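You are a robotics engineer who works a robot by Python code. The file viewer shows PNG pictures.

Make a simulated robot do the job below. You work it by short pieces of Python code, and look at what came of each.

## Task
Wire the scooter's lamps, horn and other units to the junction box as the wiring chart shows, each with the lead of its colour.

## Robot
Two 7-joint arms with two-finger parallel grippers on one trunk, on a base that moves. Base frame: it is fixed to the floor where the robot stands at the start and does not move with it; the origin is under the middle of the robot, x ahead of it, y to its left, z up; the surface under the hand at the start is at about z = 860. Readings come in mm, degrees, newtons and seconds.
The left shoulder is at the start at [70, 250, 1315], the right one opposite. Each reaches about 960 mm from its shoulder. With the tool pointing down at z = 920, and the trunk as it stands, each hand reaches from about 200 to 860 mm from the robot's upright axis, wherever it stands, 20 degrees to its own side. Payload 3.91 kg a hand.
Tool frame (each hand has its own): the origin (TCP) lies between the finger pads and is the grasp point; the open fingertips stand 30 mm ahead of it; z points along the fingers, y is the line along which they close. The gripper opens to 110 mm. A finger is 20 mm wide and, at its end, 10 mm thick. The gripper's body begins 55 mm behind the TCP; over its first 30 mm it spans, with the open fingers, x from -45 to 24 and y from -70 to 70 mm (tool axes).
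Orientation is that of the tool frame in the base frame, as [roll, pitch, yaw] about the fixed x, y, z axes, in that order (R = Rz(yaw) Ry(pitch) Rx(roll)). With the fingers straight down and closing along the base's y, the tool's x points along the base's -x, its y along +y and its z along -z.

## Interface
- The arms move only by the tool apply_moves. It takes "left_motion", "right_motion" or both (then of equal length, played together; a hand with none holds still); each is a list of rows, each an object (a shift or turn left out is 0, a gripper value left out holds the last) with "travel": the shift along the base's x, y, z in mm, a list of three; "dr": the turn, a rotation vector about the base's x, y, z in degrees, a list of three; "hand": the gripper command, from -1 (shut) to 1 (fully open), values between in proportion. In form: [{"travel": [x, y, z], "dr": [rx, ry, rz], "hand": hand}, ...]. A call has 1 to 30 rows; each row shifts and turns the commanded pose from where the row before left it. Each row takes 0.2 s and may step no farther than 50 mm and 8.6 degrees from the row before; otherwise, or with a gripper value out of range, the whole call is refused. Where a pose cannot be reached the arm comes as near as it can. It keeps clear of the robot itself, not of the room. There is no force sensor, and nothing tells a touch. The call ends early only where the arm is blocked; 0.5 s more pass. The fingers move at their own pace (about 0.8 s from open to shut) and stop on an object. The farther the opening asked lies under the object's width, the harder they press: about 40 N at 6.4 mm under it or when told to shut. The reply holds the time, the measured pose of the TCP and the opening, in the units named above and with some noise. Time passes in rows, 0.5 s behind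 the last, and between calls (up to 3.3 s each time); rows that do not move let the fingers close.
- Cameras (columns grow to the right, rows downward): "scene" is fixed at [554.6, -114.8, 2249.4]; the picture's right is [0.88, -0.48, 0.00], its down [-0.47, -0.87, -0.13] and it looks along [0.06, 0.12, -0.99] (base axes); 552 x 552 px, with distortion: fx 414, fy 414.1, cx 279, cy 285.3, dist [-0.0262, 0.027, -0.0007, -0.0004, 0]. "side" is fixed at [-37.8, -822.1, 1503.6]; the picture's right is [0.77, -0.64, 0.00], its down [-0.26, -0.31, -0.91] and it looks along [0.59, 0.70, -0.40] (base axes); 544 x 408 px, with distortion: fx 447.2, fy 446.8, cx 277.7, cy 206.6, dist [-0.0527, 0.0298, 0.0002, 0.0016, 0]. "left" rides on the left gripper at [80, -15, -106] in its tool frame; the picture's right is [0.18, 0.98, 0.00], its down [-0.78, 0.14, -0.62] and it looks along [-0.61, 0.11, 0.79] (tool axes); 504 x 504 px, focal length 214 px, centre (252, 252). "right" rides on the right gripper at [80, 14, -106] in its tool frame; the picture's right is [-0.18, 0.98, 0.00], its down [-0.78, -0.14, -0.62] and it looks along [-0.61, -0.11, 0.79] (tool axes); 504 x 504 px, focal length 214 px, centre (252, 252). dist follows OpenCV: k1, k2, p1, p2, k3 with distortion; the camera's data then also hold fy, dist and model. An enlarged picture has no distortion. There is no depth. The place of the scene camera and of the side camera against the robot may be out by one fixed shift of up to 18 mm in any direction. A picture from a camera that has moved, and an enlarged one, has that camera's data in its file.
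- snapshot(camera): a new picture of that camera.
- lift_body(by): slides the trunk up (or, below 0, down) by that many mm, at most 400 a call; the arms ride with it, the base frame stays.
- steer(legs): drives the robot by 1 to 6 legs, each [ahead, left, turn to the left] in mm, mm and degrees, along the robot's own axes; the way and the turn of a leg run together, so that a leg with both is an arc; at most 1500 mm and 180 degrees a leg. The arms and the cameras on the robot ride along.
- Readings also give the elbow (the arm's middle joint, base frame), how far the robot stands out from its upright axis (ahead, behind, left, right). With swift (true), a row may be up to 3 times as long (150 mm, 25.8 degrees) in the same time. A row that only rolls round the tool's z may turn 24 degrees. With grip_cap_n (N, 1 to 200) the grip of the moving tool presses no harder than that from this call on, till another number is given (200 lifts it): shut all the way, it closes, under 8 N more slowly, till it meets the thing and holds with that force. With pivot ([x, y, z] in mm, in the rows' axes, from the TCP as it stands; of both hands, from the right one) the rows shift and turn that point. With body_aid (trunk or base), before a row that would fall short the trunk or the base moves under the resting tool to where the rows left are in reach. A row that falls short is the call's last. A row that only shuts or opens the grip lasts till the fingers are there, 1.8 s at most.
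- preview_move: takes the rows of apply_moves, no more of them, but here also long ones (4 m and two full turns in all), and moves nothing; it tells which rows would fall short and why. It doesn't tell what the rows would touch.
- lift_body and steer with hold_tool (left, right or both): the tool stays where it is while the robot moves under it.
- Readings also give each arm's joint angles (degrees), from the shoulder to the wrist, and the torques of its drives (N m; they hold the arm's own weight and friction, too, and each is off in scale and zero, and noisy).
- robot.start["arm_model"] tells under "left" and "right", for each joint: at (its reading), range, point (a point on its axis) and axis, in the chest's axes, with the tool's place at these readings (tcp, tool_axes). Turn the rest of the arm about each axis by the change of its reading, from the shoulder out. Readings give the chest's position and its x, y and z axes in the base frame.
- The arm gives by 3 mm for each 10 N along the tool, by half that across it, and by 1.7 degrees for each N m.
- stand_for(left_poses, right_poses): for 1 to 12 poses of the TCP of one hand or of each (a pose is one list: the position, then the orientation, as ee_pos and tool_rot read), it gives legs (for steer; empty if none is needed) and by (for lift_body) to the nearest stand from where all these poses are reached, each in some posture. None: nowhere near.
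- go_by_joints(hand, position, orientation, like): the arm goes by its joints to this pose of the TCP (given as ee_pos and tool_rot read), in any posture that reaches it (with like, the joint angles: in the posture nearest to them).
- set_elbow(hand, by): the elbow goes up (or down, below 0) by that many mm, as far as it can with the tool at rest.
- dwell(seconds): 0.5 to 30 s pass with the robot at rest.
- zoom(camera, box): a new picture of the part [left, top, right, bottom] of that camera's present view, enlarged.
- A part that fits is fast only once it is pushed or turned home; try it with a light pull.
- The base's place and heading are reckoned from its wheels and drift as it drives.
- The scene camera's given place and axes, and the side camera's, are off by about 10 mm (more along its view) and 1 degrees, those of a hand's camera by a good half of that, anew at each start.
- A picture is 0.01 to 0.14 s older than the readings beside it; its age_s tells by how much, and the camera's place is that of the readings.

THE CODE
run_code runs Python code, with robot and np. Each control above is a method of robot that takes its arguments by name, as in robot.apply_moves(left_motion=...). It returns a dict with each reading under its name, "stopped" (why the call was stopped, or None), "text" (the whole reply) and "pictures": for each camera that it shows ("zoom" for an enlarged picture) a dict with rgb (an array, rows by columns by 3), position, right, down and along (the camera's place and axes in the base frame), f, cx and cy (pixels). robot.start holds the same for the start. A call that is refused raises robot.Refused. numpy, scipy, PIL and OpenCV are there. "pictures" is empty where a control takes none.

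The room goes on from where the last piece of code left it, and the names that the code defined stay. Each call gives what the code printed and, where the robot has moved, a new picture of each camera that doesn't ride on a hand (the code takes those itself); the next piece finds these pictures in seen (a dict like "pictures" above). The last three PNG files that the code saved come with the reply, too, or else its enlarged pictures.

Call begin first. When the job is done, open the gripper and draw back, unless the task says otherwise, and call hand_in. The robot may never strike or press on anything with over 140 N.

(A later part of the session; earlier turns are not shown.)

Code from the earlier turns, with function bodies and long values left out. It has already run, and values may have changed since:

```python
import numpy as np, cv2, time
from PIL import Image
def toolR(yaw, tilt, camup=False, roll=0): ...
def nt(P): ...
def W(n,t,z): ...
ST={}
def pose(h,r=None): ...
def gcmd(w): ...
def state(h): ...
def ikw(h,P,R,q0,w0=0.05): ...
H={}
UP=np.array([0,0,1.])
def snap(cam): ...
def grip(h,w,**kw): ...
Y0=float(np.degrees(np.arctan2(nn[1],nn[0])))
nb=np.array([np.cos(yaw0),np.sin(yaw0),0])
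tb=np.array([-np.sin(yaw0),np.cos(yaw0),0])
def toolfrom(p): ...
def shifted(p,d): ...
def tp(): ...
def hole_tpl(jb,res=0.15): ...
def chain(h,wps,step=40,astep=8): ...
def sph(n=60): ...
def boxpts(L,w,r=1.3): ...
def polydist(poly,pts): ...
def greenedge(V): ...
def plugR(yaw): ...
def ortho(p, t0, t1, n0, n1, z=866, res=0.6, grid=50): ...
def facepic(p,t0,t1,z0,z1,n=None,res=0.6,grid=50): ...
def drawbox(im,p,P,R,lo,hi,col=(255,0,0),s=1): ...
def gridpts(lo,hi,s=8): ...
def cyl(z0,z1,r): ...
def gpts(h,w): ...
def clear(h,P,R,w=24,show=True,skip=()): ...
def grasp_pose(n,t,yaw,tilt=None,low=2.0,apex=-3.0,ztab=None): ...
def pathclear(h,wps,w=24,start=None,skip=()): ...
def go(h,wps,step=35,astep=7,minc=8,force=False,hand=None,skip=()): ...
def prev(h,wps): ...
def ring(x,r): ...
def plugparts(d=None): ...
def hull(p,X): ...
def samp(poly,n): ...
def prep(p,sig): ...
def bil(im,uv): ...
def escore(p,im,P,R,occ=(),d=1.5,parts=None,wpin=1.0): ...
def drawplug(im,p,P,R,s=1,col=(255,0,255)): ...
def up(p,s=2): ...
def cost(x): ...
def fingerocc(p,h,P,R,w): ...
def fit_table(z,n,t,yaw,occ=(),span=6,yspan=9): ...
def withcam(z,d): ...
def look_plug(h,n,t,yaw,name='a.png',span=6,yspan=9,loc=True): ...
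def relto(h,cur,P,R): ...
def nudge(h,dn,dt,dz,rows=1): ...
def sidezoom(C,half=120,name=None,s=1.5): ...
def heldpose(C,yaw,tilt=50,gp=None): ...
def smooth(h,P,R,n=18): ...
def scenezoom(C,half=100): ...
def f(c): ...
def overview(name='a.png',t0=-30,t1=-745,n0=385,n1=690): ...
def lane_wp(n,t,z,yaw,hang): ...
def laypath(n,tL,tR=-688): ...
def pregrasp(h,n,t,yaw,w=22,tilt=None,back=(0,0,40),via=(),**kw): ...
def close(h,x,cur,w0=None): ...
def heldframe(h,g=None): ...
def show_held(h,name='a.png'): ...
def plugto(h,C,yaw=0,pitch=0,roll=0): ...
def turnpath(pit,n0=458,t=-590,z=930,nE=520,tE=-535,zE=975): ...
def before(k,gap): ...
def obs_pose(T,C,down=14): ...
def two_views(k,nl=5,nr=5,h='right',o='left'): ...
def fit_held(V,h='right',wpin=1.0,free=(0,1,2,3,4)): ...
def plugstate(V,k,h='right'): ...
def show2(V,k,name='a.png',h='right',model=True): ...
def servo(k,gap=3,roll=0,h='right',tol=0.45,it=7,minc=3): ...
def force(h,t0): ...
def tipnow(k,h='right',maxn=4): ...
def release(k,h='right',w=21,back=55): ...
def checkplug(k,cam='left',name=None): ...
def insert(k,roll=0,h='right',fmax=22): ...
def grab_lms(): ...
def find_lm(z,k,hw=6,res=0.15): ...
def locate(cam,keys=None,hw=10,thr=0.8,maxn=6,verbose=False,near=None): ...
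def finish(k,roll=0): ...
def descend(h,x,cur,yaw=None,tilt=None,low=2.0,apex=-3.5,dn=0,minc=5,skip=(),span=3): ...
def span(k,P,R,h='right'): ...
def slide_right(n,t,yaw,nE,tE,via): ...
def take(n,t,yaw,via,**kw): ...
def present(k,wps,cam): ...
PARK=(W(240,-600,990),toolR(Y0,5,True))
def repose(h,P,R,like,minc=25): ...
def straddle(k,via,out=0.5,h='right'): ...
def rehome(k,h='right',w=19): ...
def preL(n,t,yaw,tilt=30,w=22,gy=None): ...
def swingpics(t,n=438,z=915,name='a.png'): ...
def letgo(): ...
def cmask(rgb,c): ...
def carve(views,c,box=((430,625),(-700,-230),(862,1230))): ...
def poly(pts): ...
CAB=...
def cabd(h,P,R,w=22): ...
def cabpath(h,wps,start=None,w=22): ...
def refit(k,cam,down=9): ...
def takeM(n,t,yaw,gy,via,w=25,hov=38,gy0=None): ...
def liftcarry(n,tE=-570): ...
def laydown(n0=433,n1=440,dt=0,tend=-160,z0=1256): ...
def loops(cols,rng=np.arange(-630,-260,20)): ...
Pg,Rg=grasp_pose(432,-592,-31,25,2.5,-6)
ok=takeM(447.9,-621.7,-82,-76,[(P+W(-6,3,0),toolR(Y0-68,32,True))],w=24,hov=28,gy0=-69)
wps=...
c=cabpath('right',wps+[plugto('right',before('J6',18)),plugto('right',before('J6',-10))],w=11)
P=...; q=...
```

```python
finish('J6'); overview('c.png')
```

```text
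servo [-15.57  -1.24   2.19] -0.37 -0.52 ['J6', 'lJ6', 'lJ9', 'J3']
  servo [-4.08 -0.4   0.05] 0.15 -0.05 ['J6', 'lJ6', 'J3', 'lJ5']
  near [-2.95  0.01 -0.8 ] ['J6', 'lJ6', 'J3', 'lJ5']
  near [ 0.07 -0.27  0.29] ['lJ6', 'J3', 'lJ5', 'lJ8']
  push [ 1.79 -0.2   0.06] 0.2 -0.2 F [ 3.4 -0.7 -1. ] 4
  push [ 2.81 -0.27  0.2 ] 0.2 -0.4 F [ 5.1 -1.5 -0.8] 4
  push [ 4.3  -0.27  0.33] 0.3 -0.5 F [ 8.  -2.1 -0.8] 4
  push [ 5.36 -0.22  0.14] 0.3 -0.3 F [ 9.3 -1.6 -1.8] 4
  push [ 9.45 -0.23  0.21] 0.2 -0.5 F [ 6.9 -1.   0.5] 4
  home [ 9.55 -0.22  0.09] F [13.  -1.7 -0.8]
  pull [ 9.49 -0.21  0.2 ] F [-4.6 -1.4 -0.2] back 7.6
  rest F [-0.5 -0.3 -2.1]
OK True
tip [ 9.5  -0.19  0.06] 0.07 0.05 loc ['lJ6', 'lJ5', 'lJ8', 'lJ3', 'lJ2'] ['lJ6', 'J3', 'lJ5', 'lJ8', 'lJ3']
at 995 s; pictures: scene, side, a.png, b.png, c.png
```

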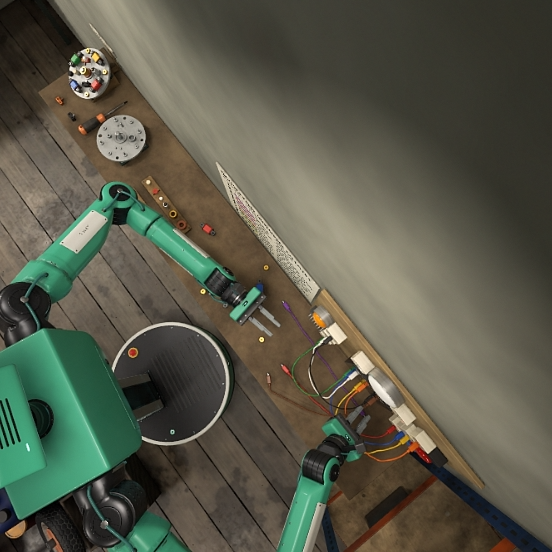

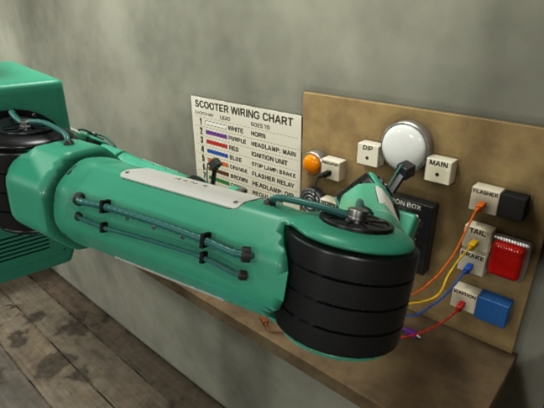

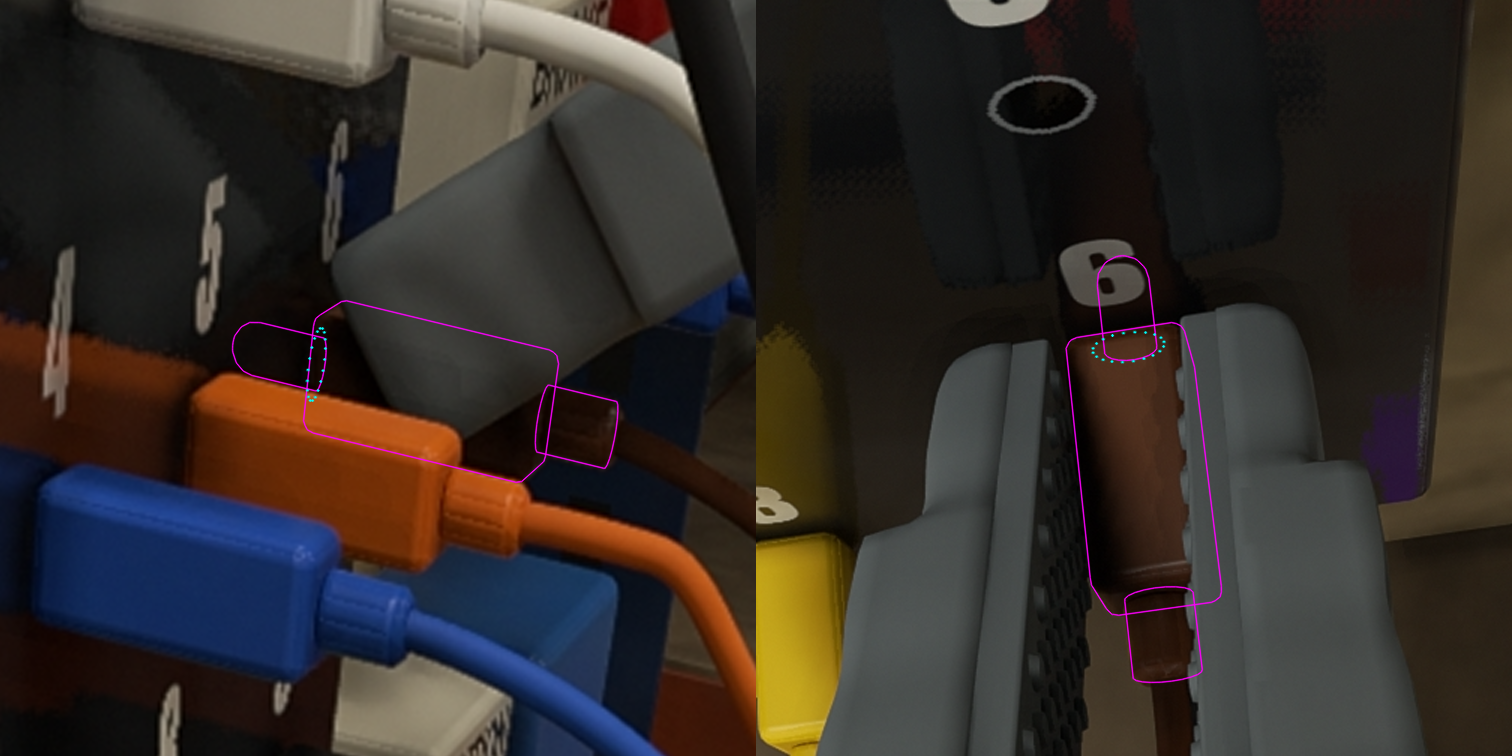

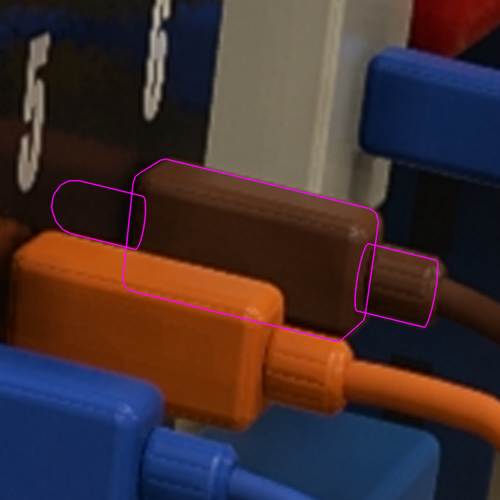

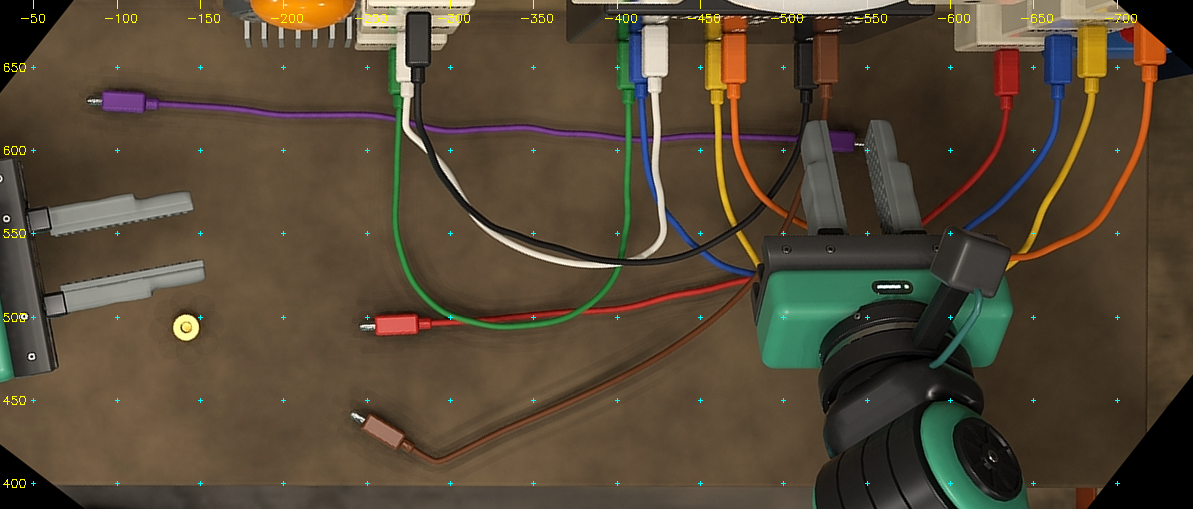

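```python
P,R=obs_pose(H['DIP'],W(540,90,1230),9); print(go('left',[(P,R)]))
CAB['brown']=poly([(618,-484,1046),(570,-475,1025),(520,-460,985),(485,-430,930),(455,-380,885)])
via=[(W(510,-470,1150),toolR(Y0+5,48,True)),(W(420,-350,1100),toolR(Y0+40,48,True)),(W(398,-295,985),toolR(Y0+58,50,True))]
print(takeM(431,-261,60,60,via,w=22))
```

```text
err [1.2 4.7 3. ]
True
[(44, 'fing', 'brown'), (85, 'fing', 'black'), (85, 'fing', 'black'), (55, 'body', 'brown')]
err [ 4.4 -0.2  2.4]
right nt [ 422.2 -284.2  930.1] rot [-179.8  -49.9   69.3] w 21.9 q [  71.   67. -112.  117.  -80.   12.  -44.] elb [ 133. -639. 1253.] chest [3.7, -0.5, 1317.7]
plug [ 430.77 -258.89   59.86] score 37.7 tool [ 422.48 -284.8   931.81] loc [] [0. 0. 0.]
plug [ 428.99 -260.08   59.57] score 37.8 tool [ 417.43 -277.5   901.68] loc [] [0. 0. 0.]
plug [ 431.19 -261.58   59.31] score 36.4 tool [ 421.09 -278.92  889.25] loc [] [0. 0. 0.]
grasp err [-0.07  0.02 -0.49]
width 10.5
held [-4.43  0.   29.94 40.04  0.    0.  ]
True
at 1003 s; pictures: scene, side, b.png, a.png
```

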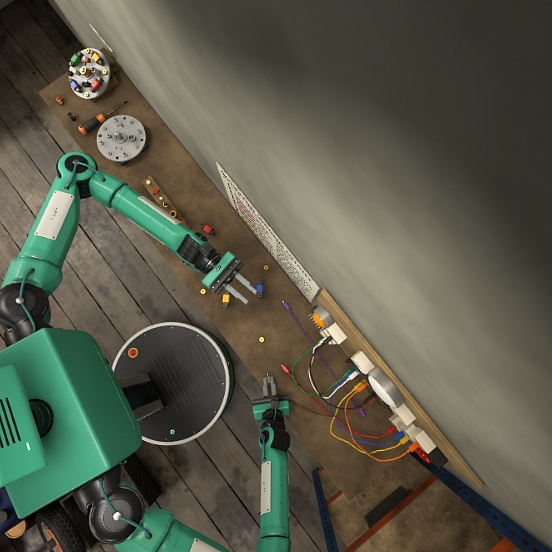

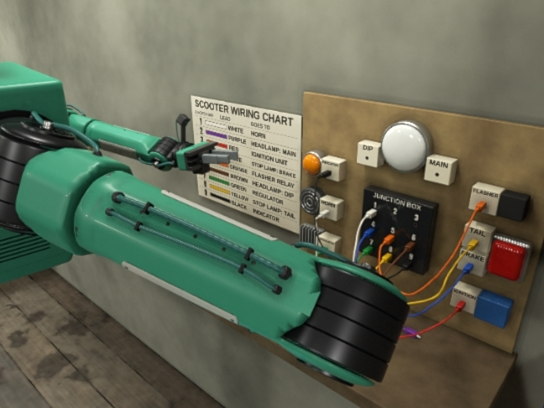

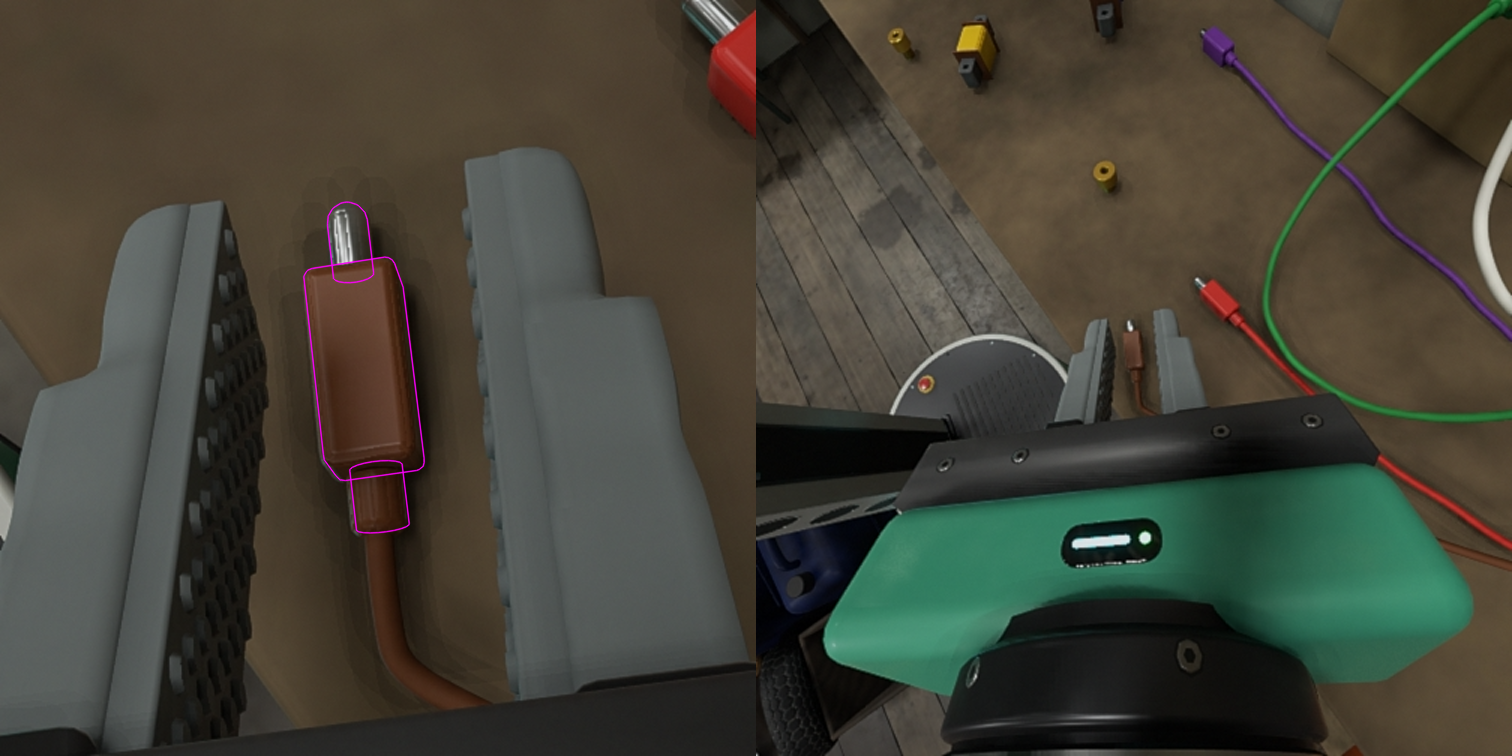

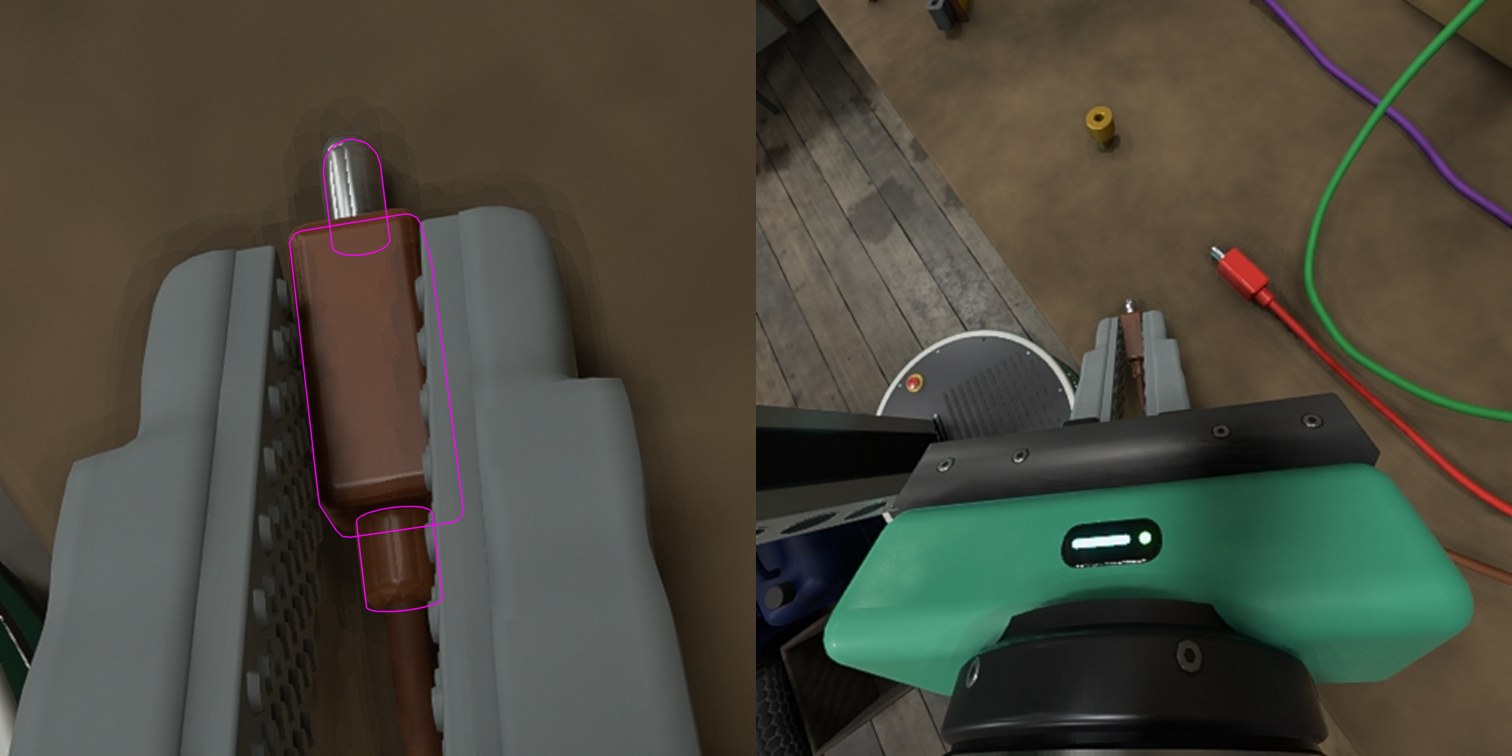

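```python
del CAB['brown']
P,R=pose('right')
for w in (11,19,21): clear('right',*plugto('right',before('DIP',-10)),w)
wps=[(P+W(0,-15,50),R),plugto('right',W(440,-300,1060),35),plugto('right',W(490,-335,1170),12),plugto('right',W(570,-357,1210),0)]
print([span('J6',*w) for w in [(P,R)]+wps+[plugto('right',before('DIP',-10))]],cabpath('right',wps))
print(present('DIP',wps,W(535,-5,1245)))
```

```text
clear {'fing': (3.4, 'DIP'), 'body': (35.5, 'lamp'), 'wrist': (73.5, 'lamp'), 'cam': (66.6, 'lamp')}
  clear {'fing': (0.4, 'lamp'), 'body': (35.5, 'lamp'), 'wrist': (73.5, 'lamp'), 'cam': (66.6, 'lamp')}
  clear {'fing': (-0.6, 'lamp'), 'body': (35.5, 'lamp'), 'wrist': (73.5, 'lamp'), 'cam': (66.6, 'lamp')}
[370, 336, 298, 288, 268, 255] [(53, 'body', 'green'), (58, 'fing', 'green'), (78, 'fing', 'black'), (92, 'fing', 'black')]
right nt [ 591.5 -356.8 1232.2] rot [179.4 -49.9   9.6] w 10.5 q [  90.   60.  -84.  119. -128.   64.   58.] elb [ 189. -624. 1326.] chest [6.2, -0.2, 1322.9]
True
left nt [ 545.6 -119.8 1172.7] rot [ -3.7 -86.3 118.1] w 24.5 q [  48.   36.  -64.  115. -135.    8.   13.] elb [ 391.  413. 1096.] chest [4.5, -1.0, 1315.2]
held [-4.43  0.   29.94 40.04  0.    0.  ] -> [-4.09 -0.04 30.3  40.54  0.79  0.  ] 63.0
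tip [-17.12  -0.37   1.38] 0.75 0.52 loc ['DIP', 'aDIP', 'bDIP', 'T0', 'bIND'] ['DIP', 'aDIP', 'bDIP', 'T0', 'bIND']
True
at 1010 s; pictures: scene, side, b.png, c.png
```

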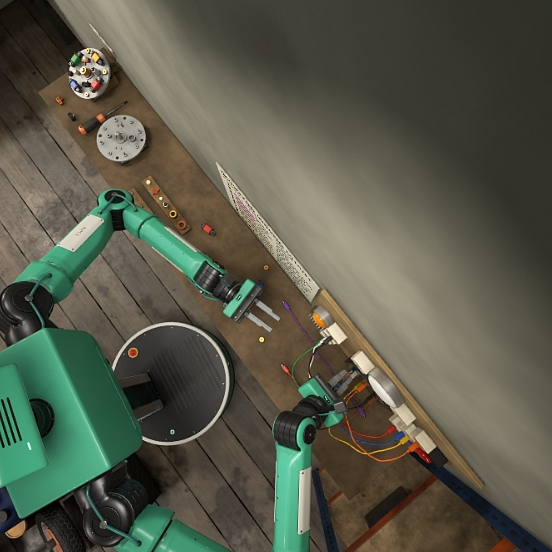

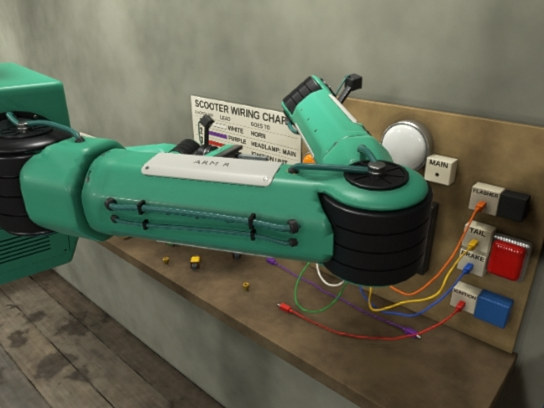

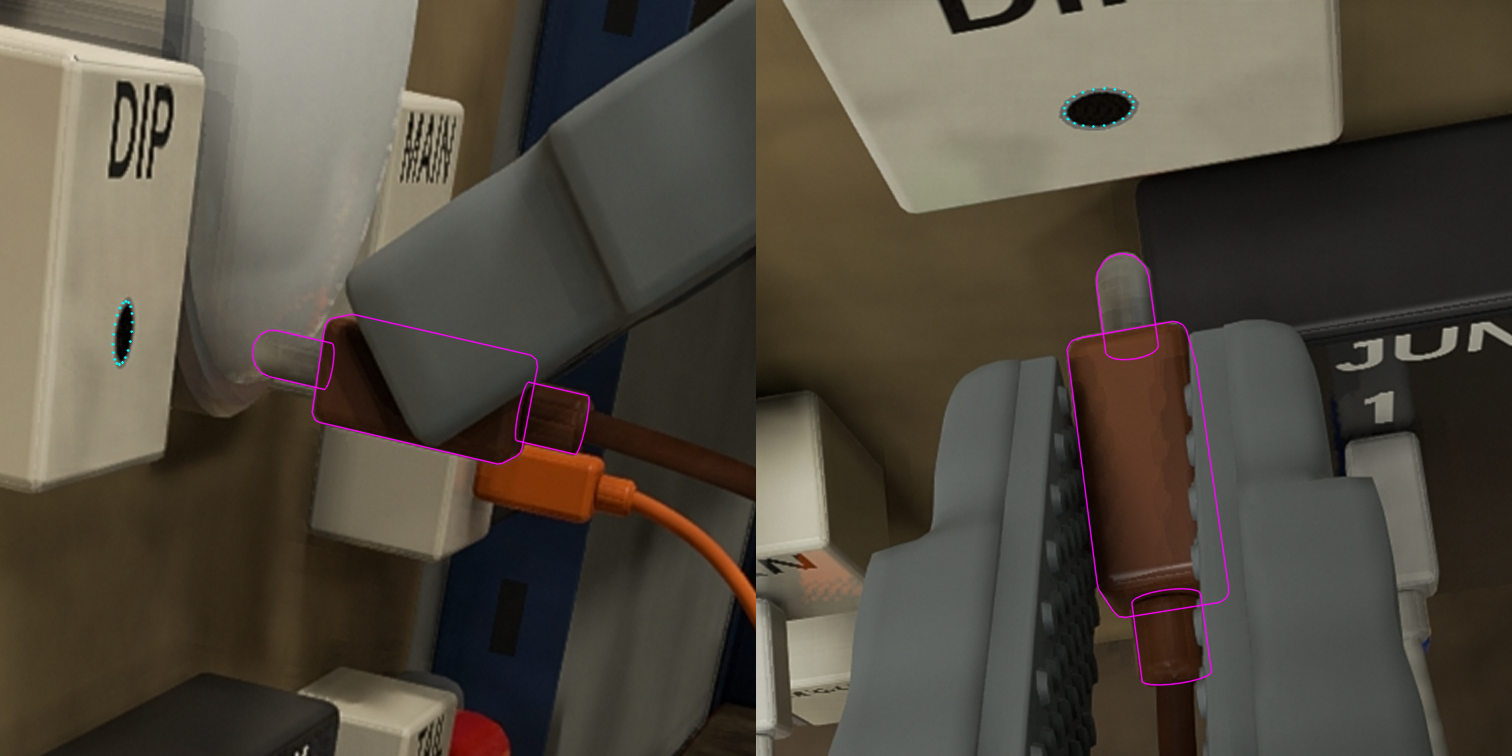

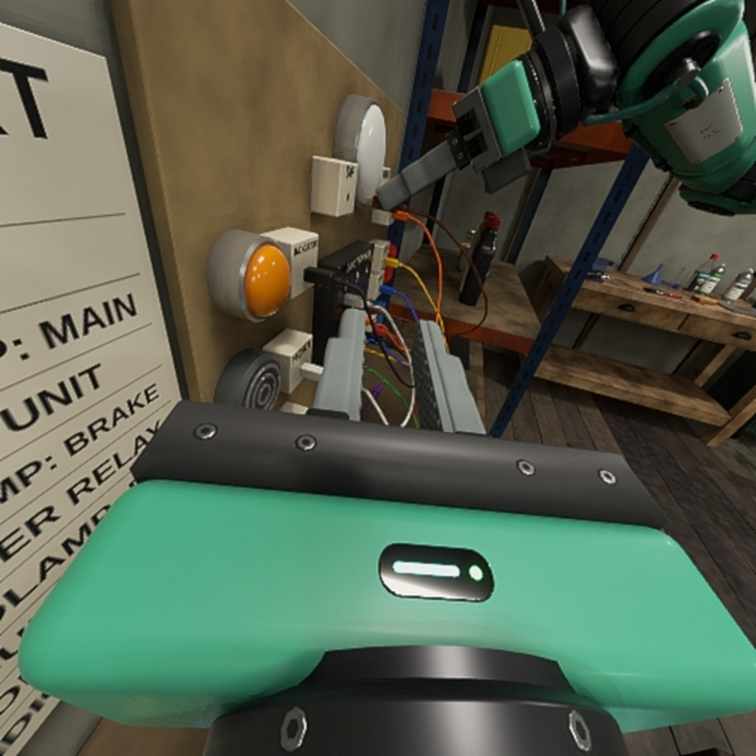

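```python
def finish(k,roll=0,w=21):
    ok=insert(k,roll); print('OK',ok); V=two_views(k); show2(V,k,'a.png')
    if ok: release(k,w=w); checkplug(k,name='b.png')
    return ok
if finish('DIP',w=19):
    wps=[(W(470,-370,1310),toolR(Y0,45,True)),(W(370,-520,1200),toolR(Y0,28,True)),(W(300,-600,1060),toolR(Y0,12,True))]
    print(go('right',wps)); state('right'); overview('c.png')
```

```text
servo [-17.05  -0.36   1.28] 0.74 0.52 ['DIP', 'aDIP', 'bDIP', 'T0']
  servo [-4.72 -1.28 -0.35] -0.34 -0.01 ['DIP', 'aDIP', 'bDIP', 'T0']
  servo [-3.84  1.08 -0.13] -0.36 0.03 ['DIP', 'aDIP', 'bDIP', 'T0']
  near [-2.78  1.02 -0.45] ['DIP', 'aDIP', 'bDIP', 'T0']
  near [-2.03  0.35  0.27] ['DIP', 'aDIP', 'bDIP', 'T0']
  near [-0.18  0.91 -0.29] ['DIP', 'aDIP', 'bDIP', 'T0']
  push [ 1.69  0.21 -0.08] -0.4 -0.1 F [1.2 0.9 0.5] 4
  push [3.13 0.17 0.21] -0.5 -0.2 F [3.8 1.5 0.6] 4
  push [4.42 0.17 0.27] -0.4 -0.3 F [6.4 1.5 1.1] 4
  push [7.59 0.14 0.06] -0.5 -0.4 F [6.4 1.8 1.4] 4
  push [9.39 0.12 0.09] -0.3 -0.5 F [10.5  1.   1.5] 4
  home [ 9.46  0.13 -0.03] F [15.6  0.5  2. ]
  pull [ 9.54  0.18 -0.07] F [-5.7  2.3  0.4] back 8.8
  rest F [-2.2  1.5 -0.5]
OK True
tip [ 9.51  0.18 -0.04] -0.18 0.08 loc ['aDIP', 'bDIP', 'T0', 'bIND', 'aIND'] ['aDIP', 'bDIP', 'T0', 'bIND', 'aIND']
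True
right nt [ 298.9 -599.  1061.9] rot [-179.9  -12.1    9.3] w 18.8 q [ 82. 103. -94. 121. -97.  67.  10.] elb [-104. -637. 1323.] chest [3.2, -1.0, 1312.6]
at 1025 s; pictures: scene, side, a.png, b.png, c.png
```

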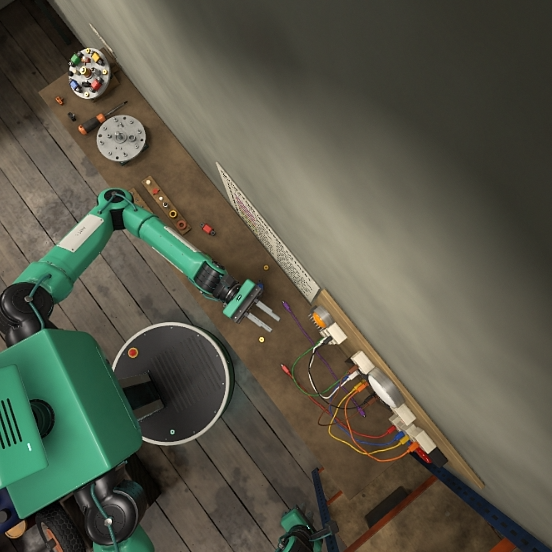

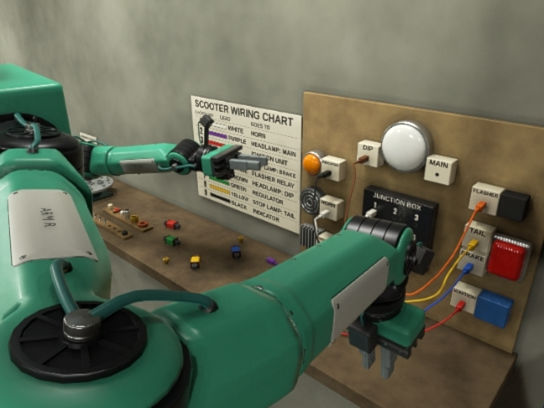

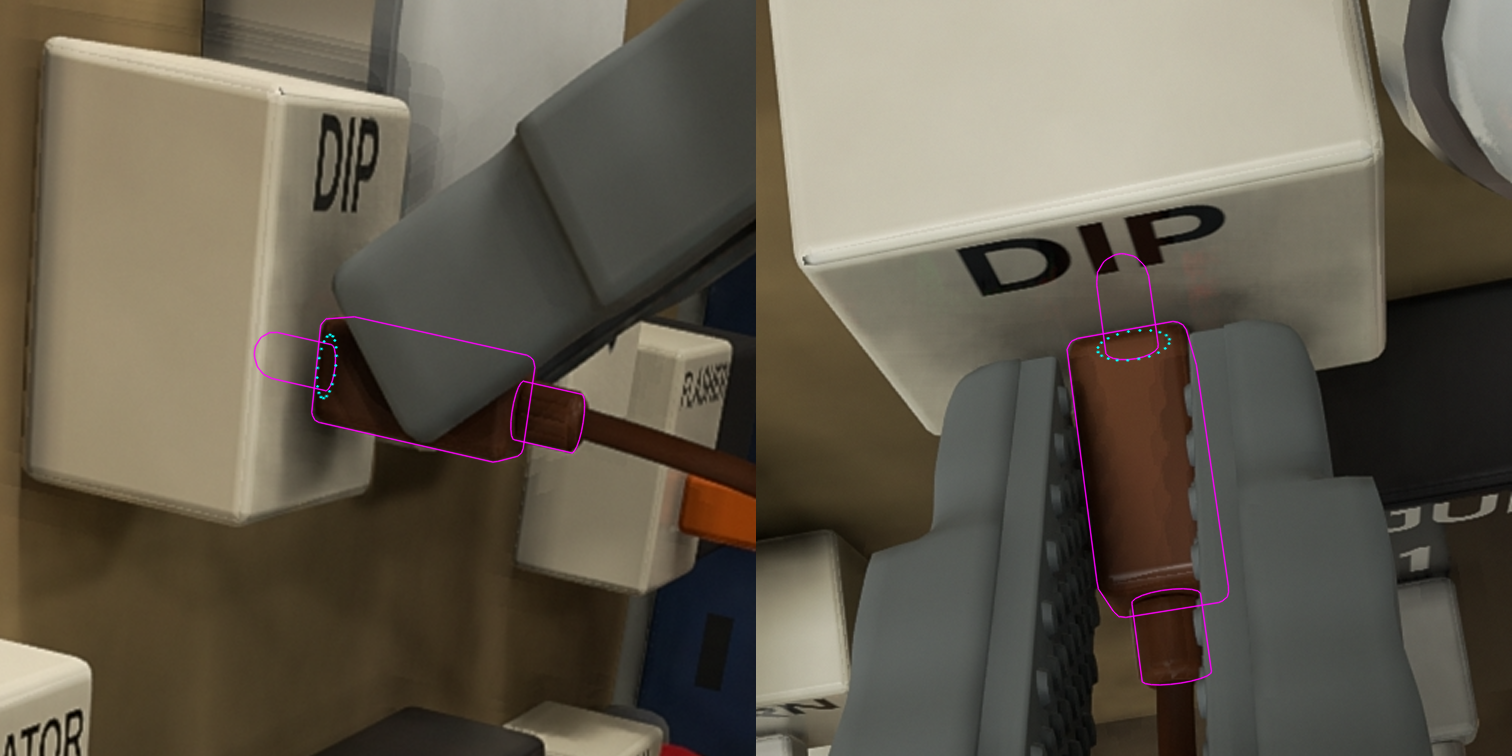

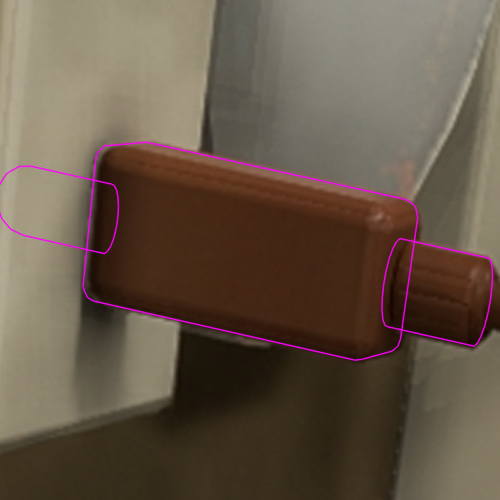

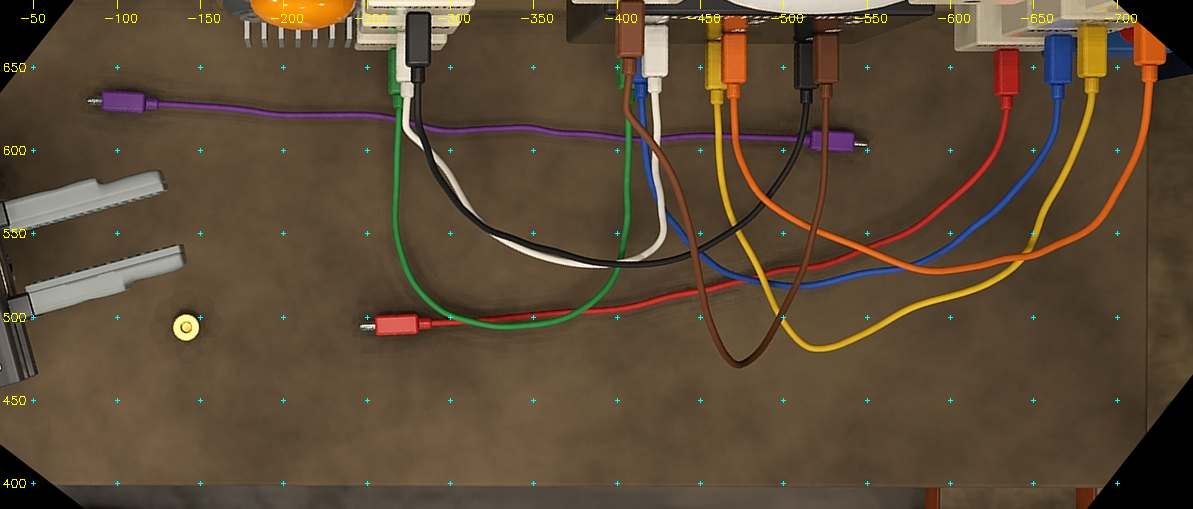

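```python
print(go('right',[PARK]))
P,R=obs_pose(W(560,-450,1090),W(470,-30,1170),5); print(go('left',[(P,R)])); state('left')
CAB['brown']=poly([(618,-484,1046),(570,-482,1035),(520,-465,1035),(482,-432,1065),(500,-405,1105),(550,-385,1150),(595,-362,1200),(618,-359,1209)])
loops([])
a=Image.open('c.png'); print(a.size)
```

```text
True
True
left nt [ 467.4 -131.3 1082.6] rot [177.3 -84.4 -69.1] w 24.5 q [  44.   37.  -72.  119. -138.   11.   10.] elb [ 372.  422. 1079.] chest [2.9, -1.2, 1312.6]
(1920, 662)
at 1029 s; pictures: scene, side, c.png
```

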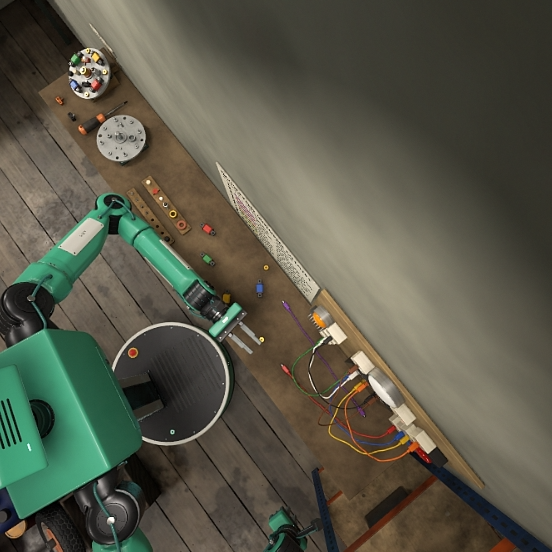

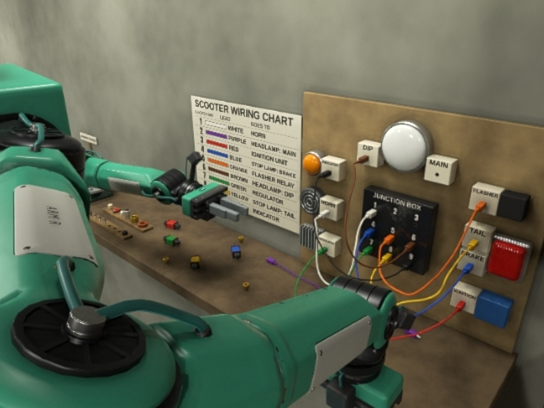

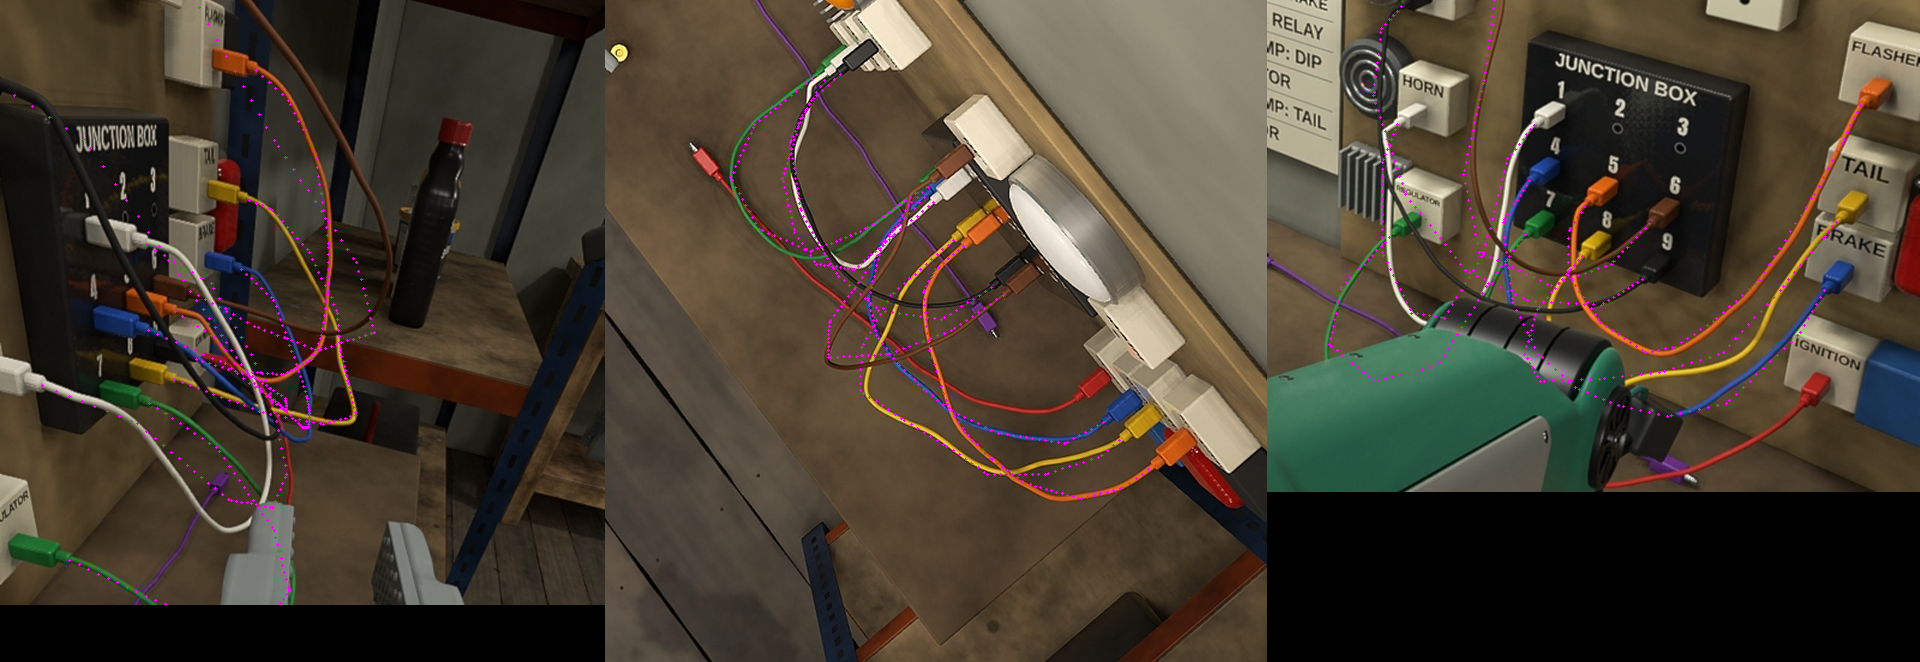

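```python
CAB['brown']=poly([(618,-484,1046),(570,-482,1042),(520,-465,1050),(490,-445,1068),(479,-422,1098),(500,-402,1130),(550,-385,1170),(595,-362,1203),(618,-359,1209)])
CAB['green']=poly([(618,-388,1000),(570,-388,980),(520,-383,935),(497,-345,905),(500,-305,897),(520,-275,905),(560,-264,930),(618,-266,954)])
for gy in (90,70,60,50):
    Pg,Rg=grasp_pose(496,-267,gy,50); print('R',gy,[cabd('right',Pg+UP*d,Rg,30) for d in (0,12,40)])
for tilt in (30,40):
    for gy in (-90,-75):
        Pg,Rg=grasp_pose(496,-267,gy,tilt,2,-6); print('L',tilt,gy,[cabd('left',Pg+W(0,8*(d>0),d),Rg,22) for d in (0,12,40,110)],min(clear('left',Pg,Rg,22,False).values()))
```

```text
R 90 [(3, 'wrist', 'blue'), (2, 'wrist', 'black'), (2, 'fing', 'green')]
R 70 [(2, 'fing', 'green'), (1, 'body', 'green'), (1, 'fing', 'green')]
R 60 [(1, 'fing', 'green'), (1, 'fing', 'green'), (1, 'fing', 'green')]
R 50 [(3, 'fing', 'green'), (1, 'fing', 'green'), (1, 'fing', 'green')]
L 30 -90 [(13, 'fing', 'green'), (14, 'fing', 'green'), (9, 'fing', 'green'), (45, 'cam', 'black')] (50.3, 'spacer')
L 30 -75 [(18, 'fing', 'green'), (19, 'fing', 'green'), (12, 'fing', 'green'), (44, 'cam', 'black')] (46.4, 'spacer')
L 40 -90 [(17, 'fing', 'green'), (17, 'fing', 'green'), (12, 'fing', 'green'), (49, 'fing', 'white')] (34.5, 'spacer')
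L 40 -75 [(22, 'fing', 'green'), (21, 'fing', 'green'), (15, 'fing', 'green'), (54, 'fing', 'white')] (30.3, 'spacer')
at 1029 s; pictures: none, as the robot has not moved
```

```python
P,R=obs_pose(H['HORN'],W(520,140,1150),9); print(go('left',[(P,R)]))
print(repose('left',W(510,110,1100),toolR(Y0-88,40,True),[55,62,-70,120,-75,45,-15]))
Pg,Rg=grasp_pose(496,-267,-82,36,2,-6)
wps=[(Pg+W(-10,70,100),Rg),(Pg+W(-3,16,32),Rg)]; print(cabpath('left',wps))
if go('left',wps,hand=gcmd(23)):
    state('left'); r=look_plug('left',496,-267,91,loc=False,name='b.png')
    r=descend('left',*r,yaw=-82,tilt=36,low=2,apex=-6); close('left',*r); show_held('left','c.png')
```

```text
True
repose [ 62.  65. -69. 123. -84.  56. -29.] 0.1 21 (88.9, 'wall')
left nt [ 509.4  110.9 1101.5] rot [179.7 -39.9 -78.8] w 24.5 q [ 64.  66. -70. 124. -84.  56. -28.] elb [ 331.  558. 1242.] chest [3.3, -0.7, 1312.6]
True
[(91, 'fing', 'green'), (18, 'fing', 'green')]
err [-0.9 -3.4 -4.5]
left nt [ 489.9 -239.   920.4] rot [-180.   -36.   -72.5] w 22.4 q [  55.   12.  -84.   92. -128.   53.    8.] elb [ 441.  243. 1092.] chest [3.9, -3.4, 1315.5]
plug [ 492.43 -267.7    91.81] score 58.2 tool [ 489.48 -239.63  921.37] loc [] [0. 0. 0.]
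plug [ 493.28 -268.32   91.91] score 58.4 tool [ 492.11 -253.08  906.17] loc [] [0. 0. 0.]
plug [ 492.36 -267.     92.28] score 56.2 tool [ 490.41 -248.63  893.17] loc [] [0. 0. 0.]
plug [ 493.56 -267.68   92.36] score 57.2 tool [ 492.16 -252.26  893.28] loc [] [0. 0. 0.]
grasp err [0.76 0.03 0.33]
width 10.8
held [-3.3   0.   30.65 53.77  0.    0.  ]
at 1040 s; pictures: scene, side, b.png, a.png, c.png
```

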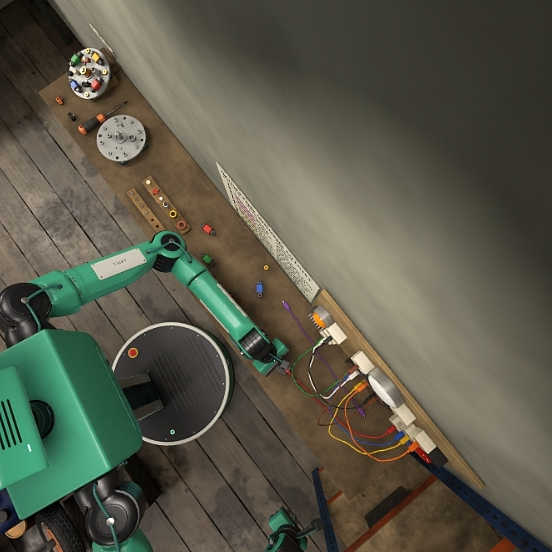

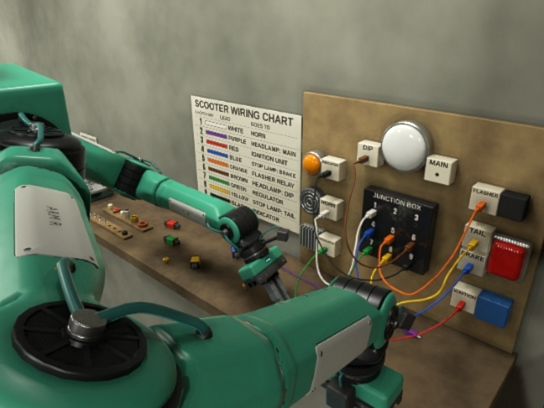

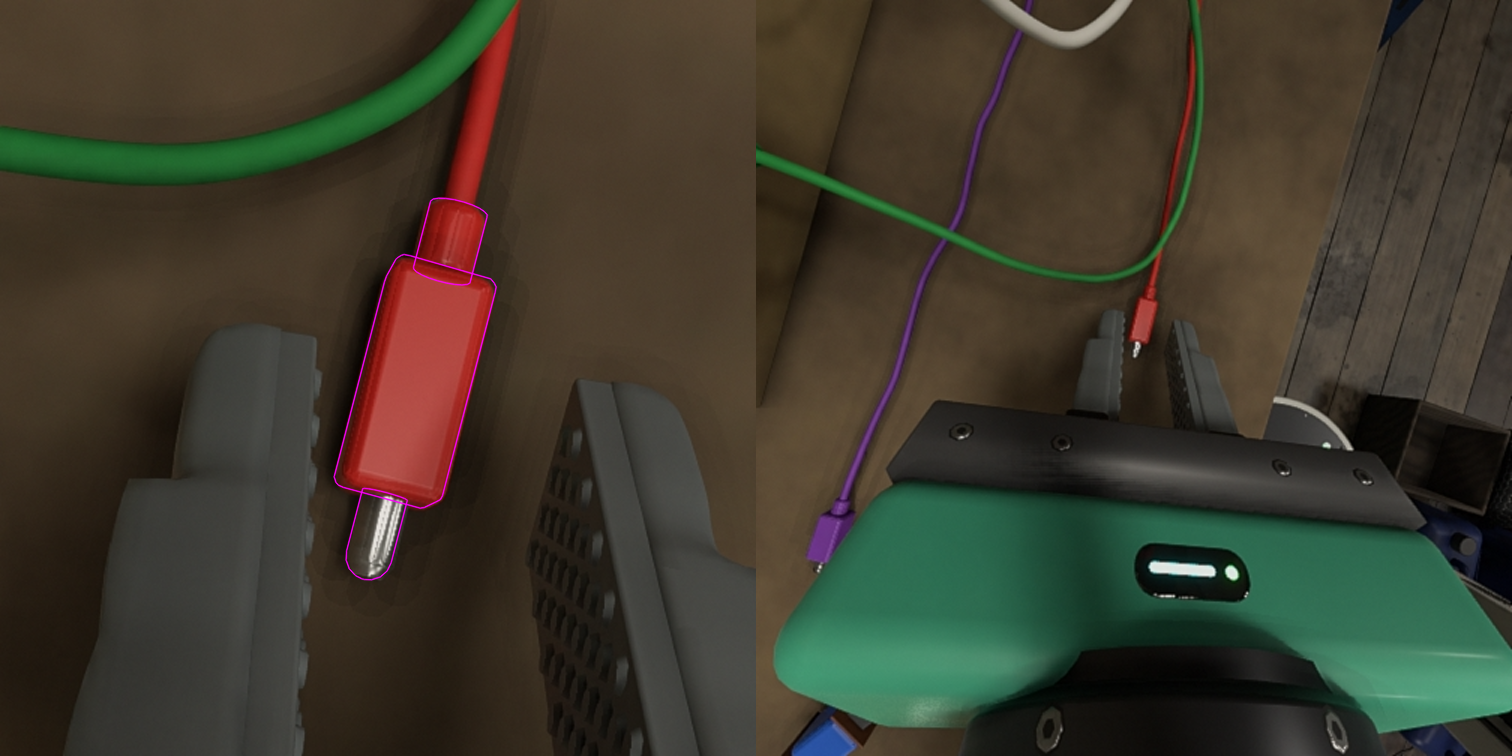

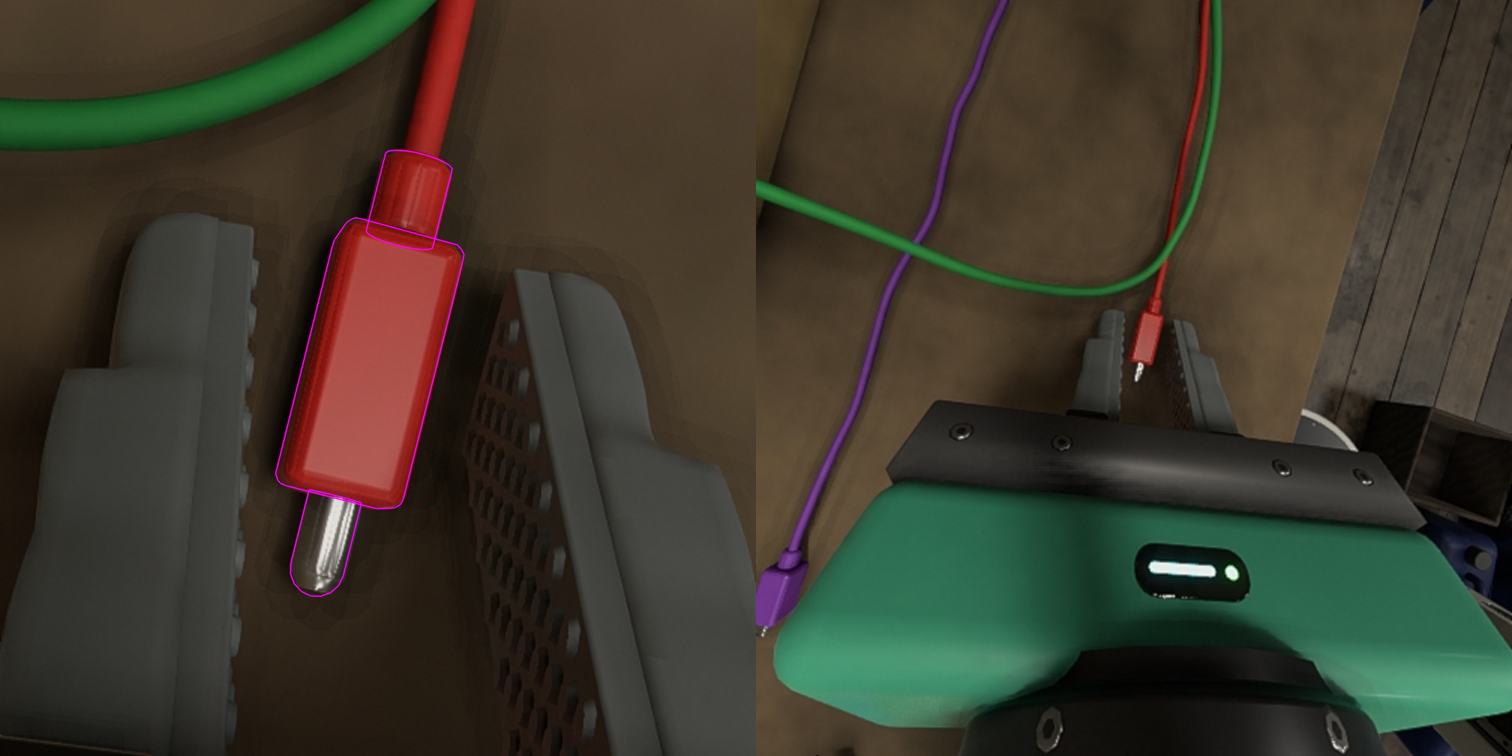

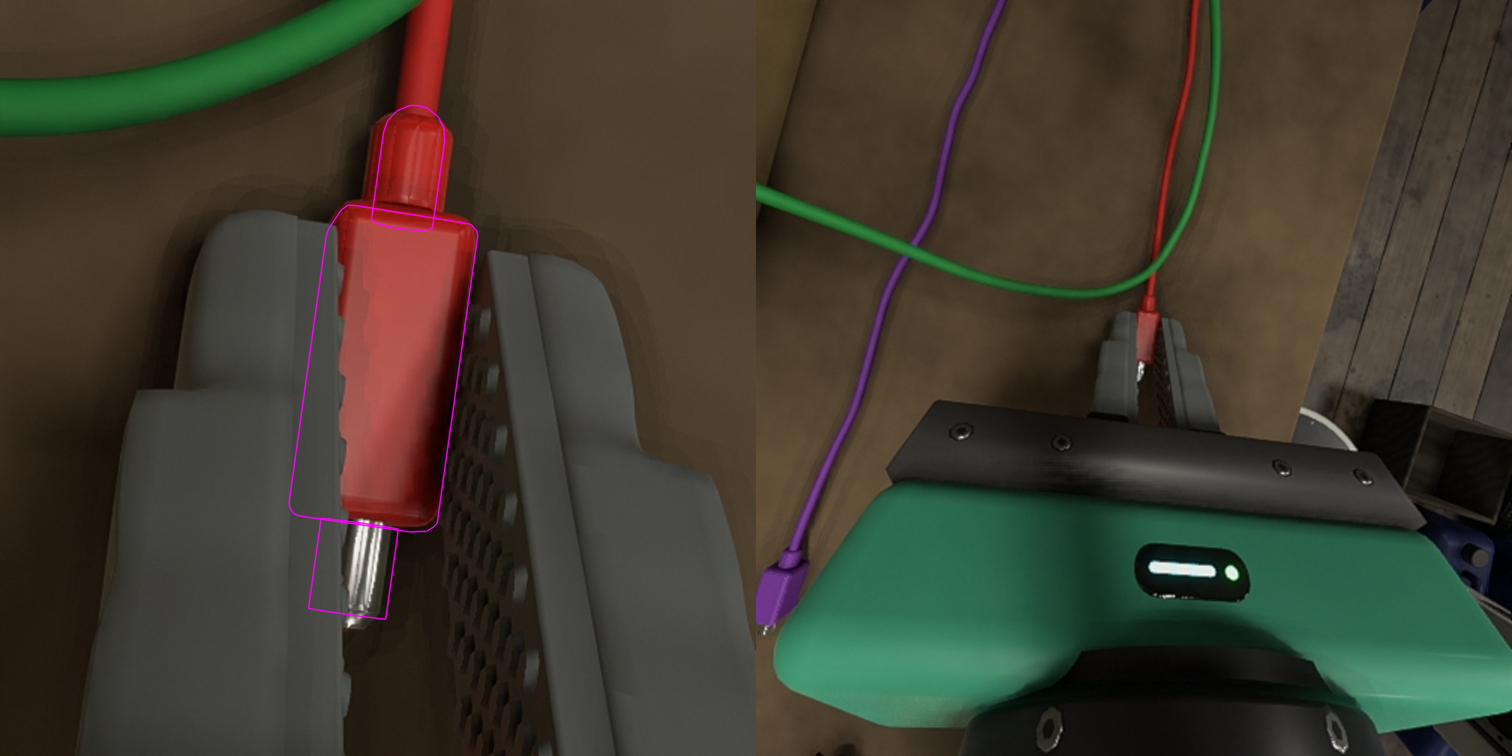

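```python
wps=[plugto('left',W(470,-277,874),-82),plugto('left',W(440,-294,874),-88),plugto('left',W(430,-303,873),-97)]; print(cabpath('left',wps,w=11))
print(go('left',wps,step=10))
p=snap('left'); P,R=toolfrom(p); c=P+R@heldframe('left')[0]; print(nt(c)); nudge('left',0,0,868-c[2]); grip('left',22)
P,R=pose('left'); wps=[(P+W(-5,20,50),R),(W(440,-150,1020),toolR(Y0-88,42,True)),(W(470,60,1060),toolR(Y0-80,50,True))]; print(cabpath('left',wps)); print(go('left',wps,step=22))
P,R=obs_pose(H['J3'],W(540,90,1160),9); print(go('left',[(P,R)])); overview('a.png')
```

```text
[(18, 'fing', 'green'), (29, 'fing', 'green'), (45, 'body', 'green')]
True
[ 426.58 -301.25  873.32]
[(50, 'fing', 'green'), (69, 'fing', 'green'), (155, 'fing', 'green')]
True
True
at 1050 s; pictures: scene, side, a.png
```

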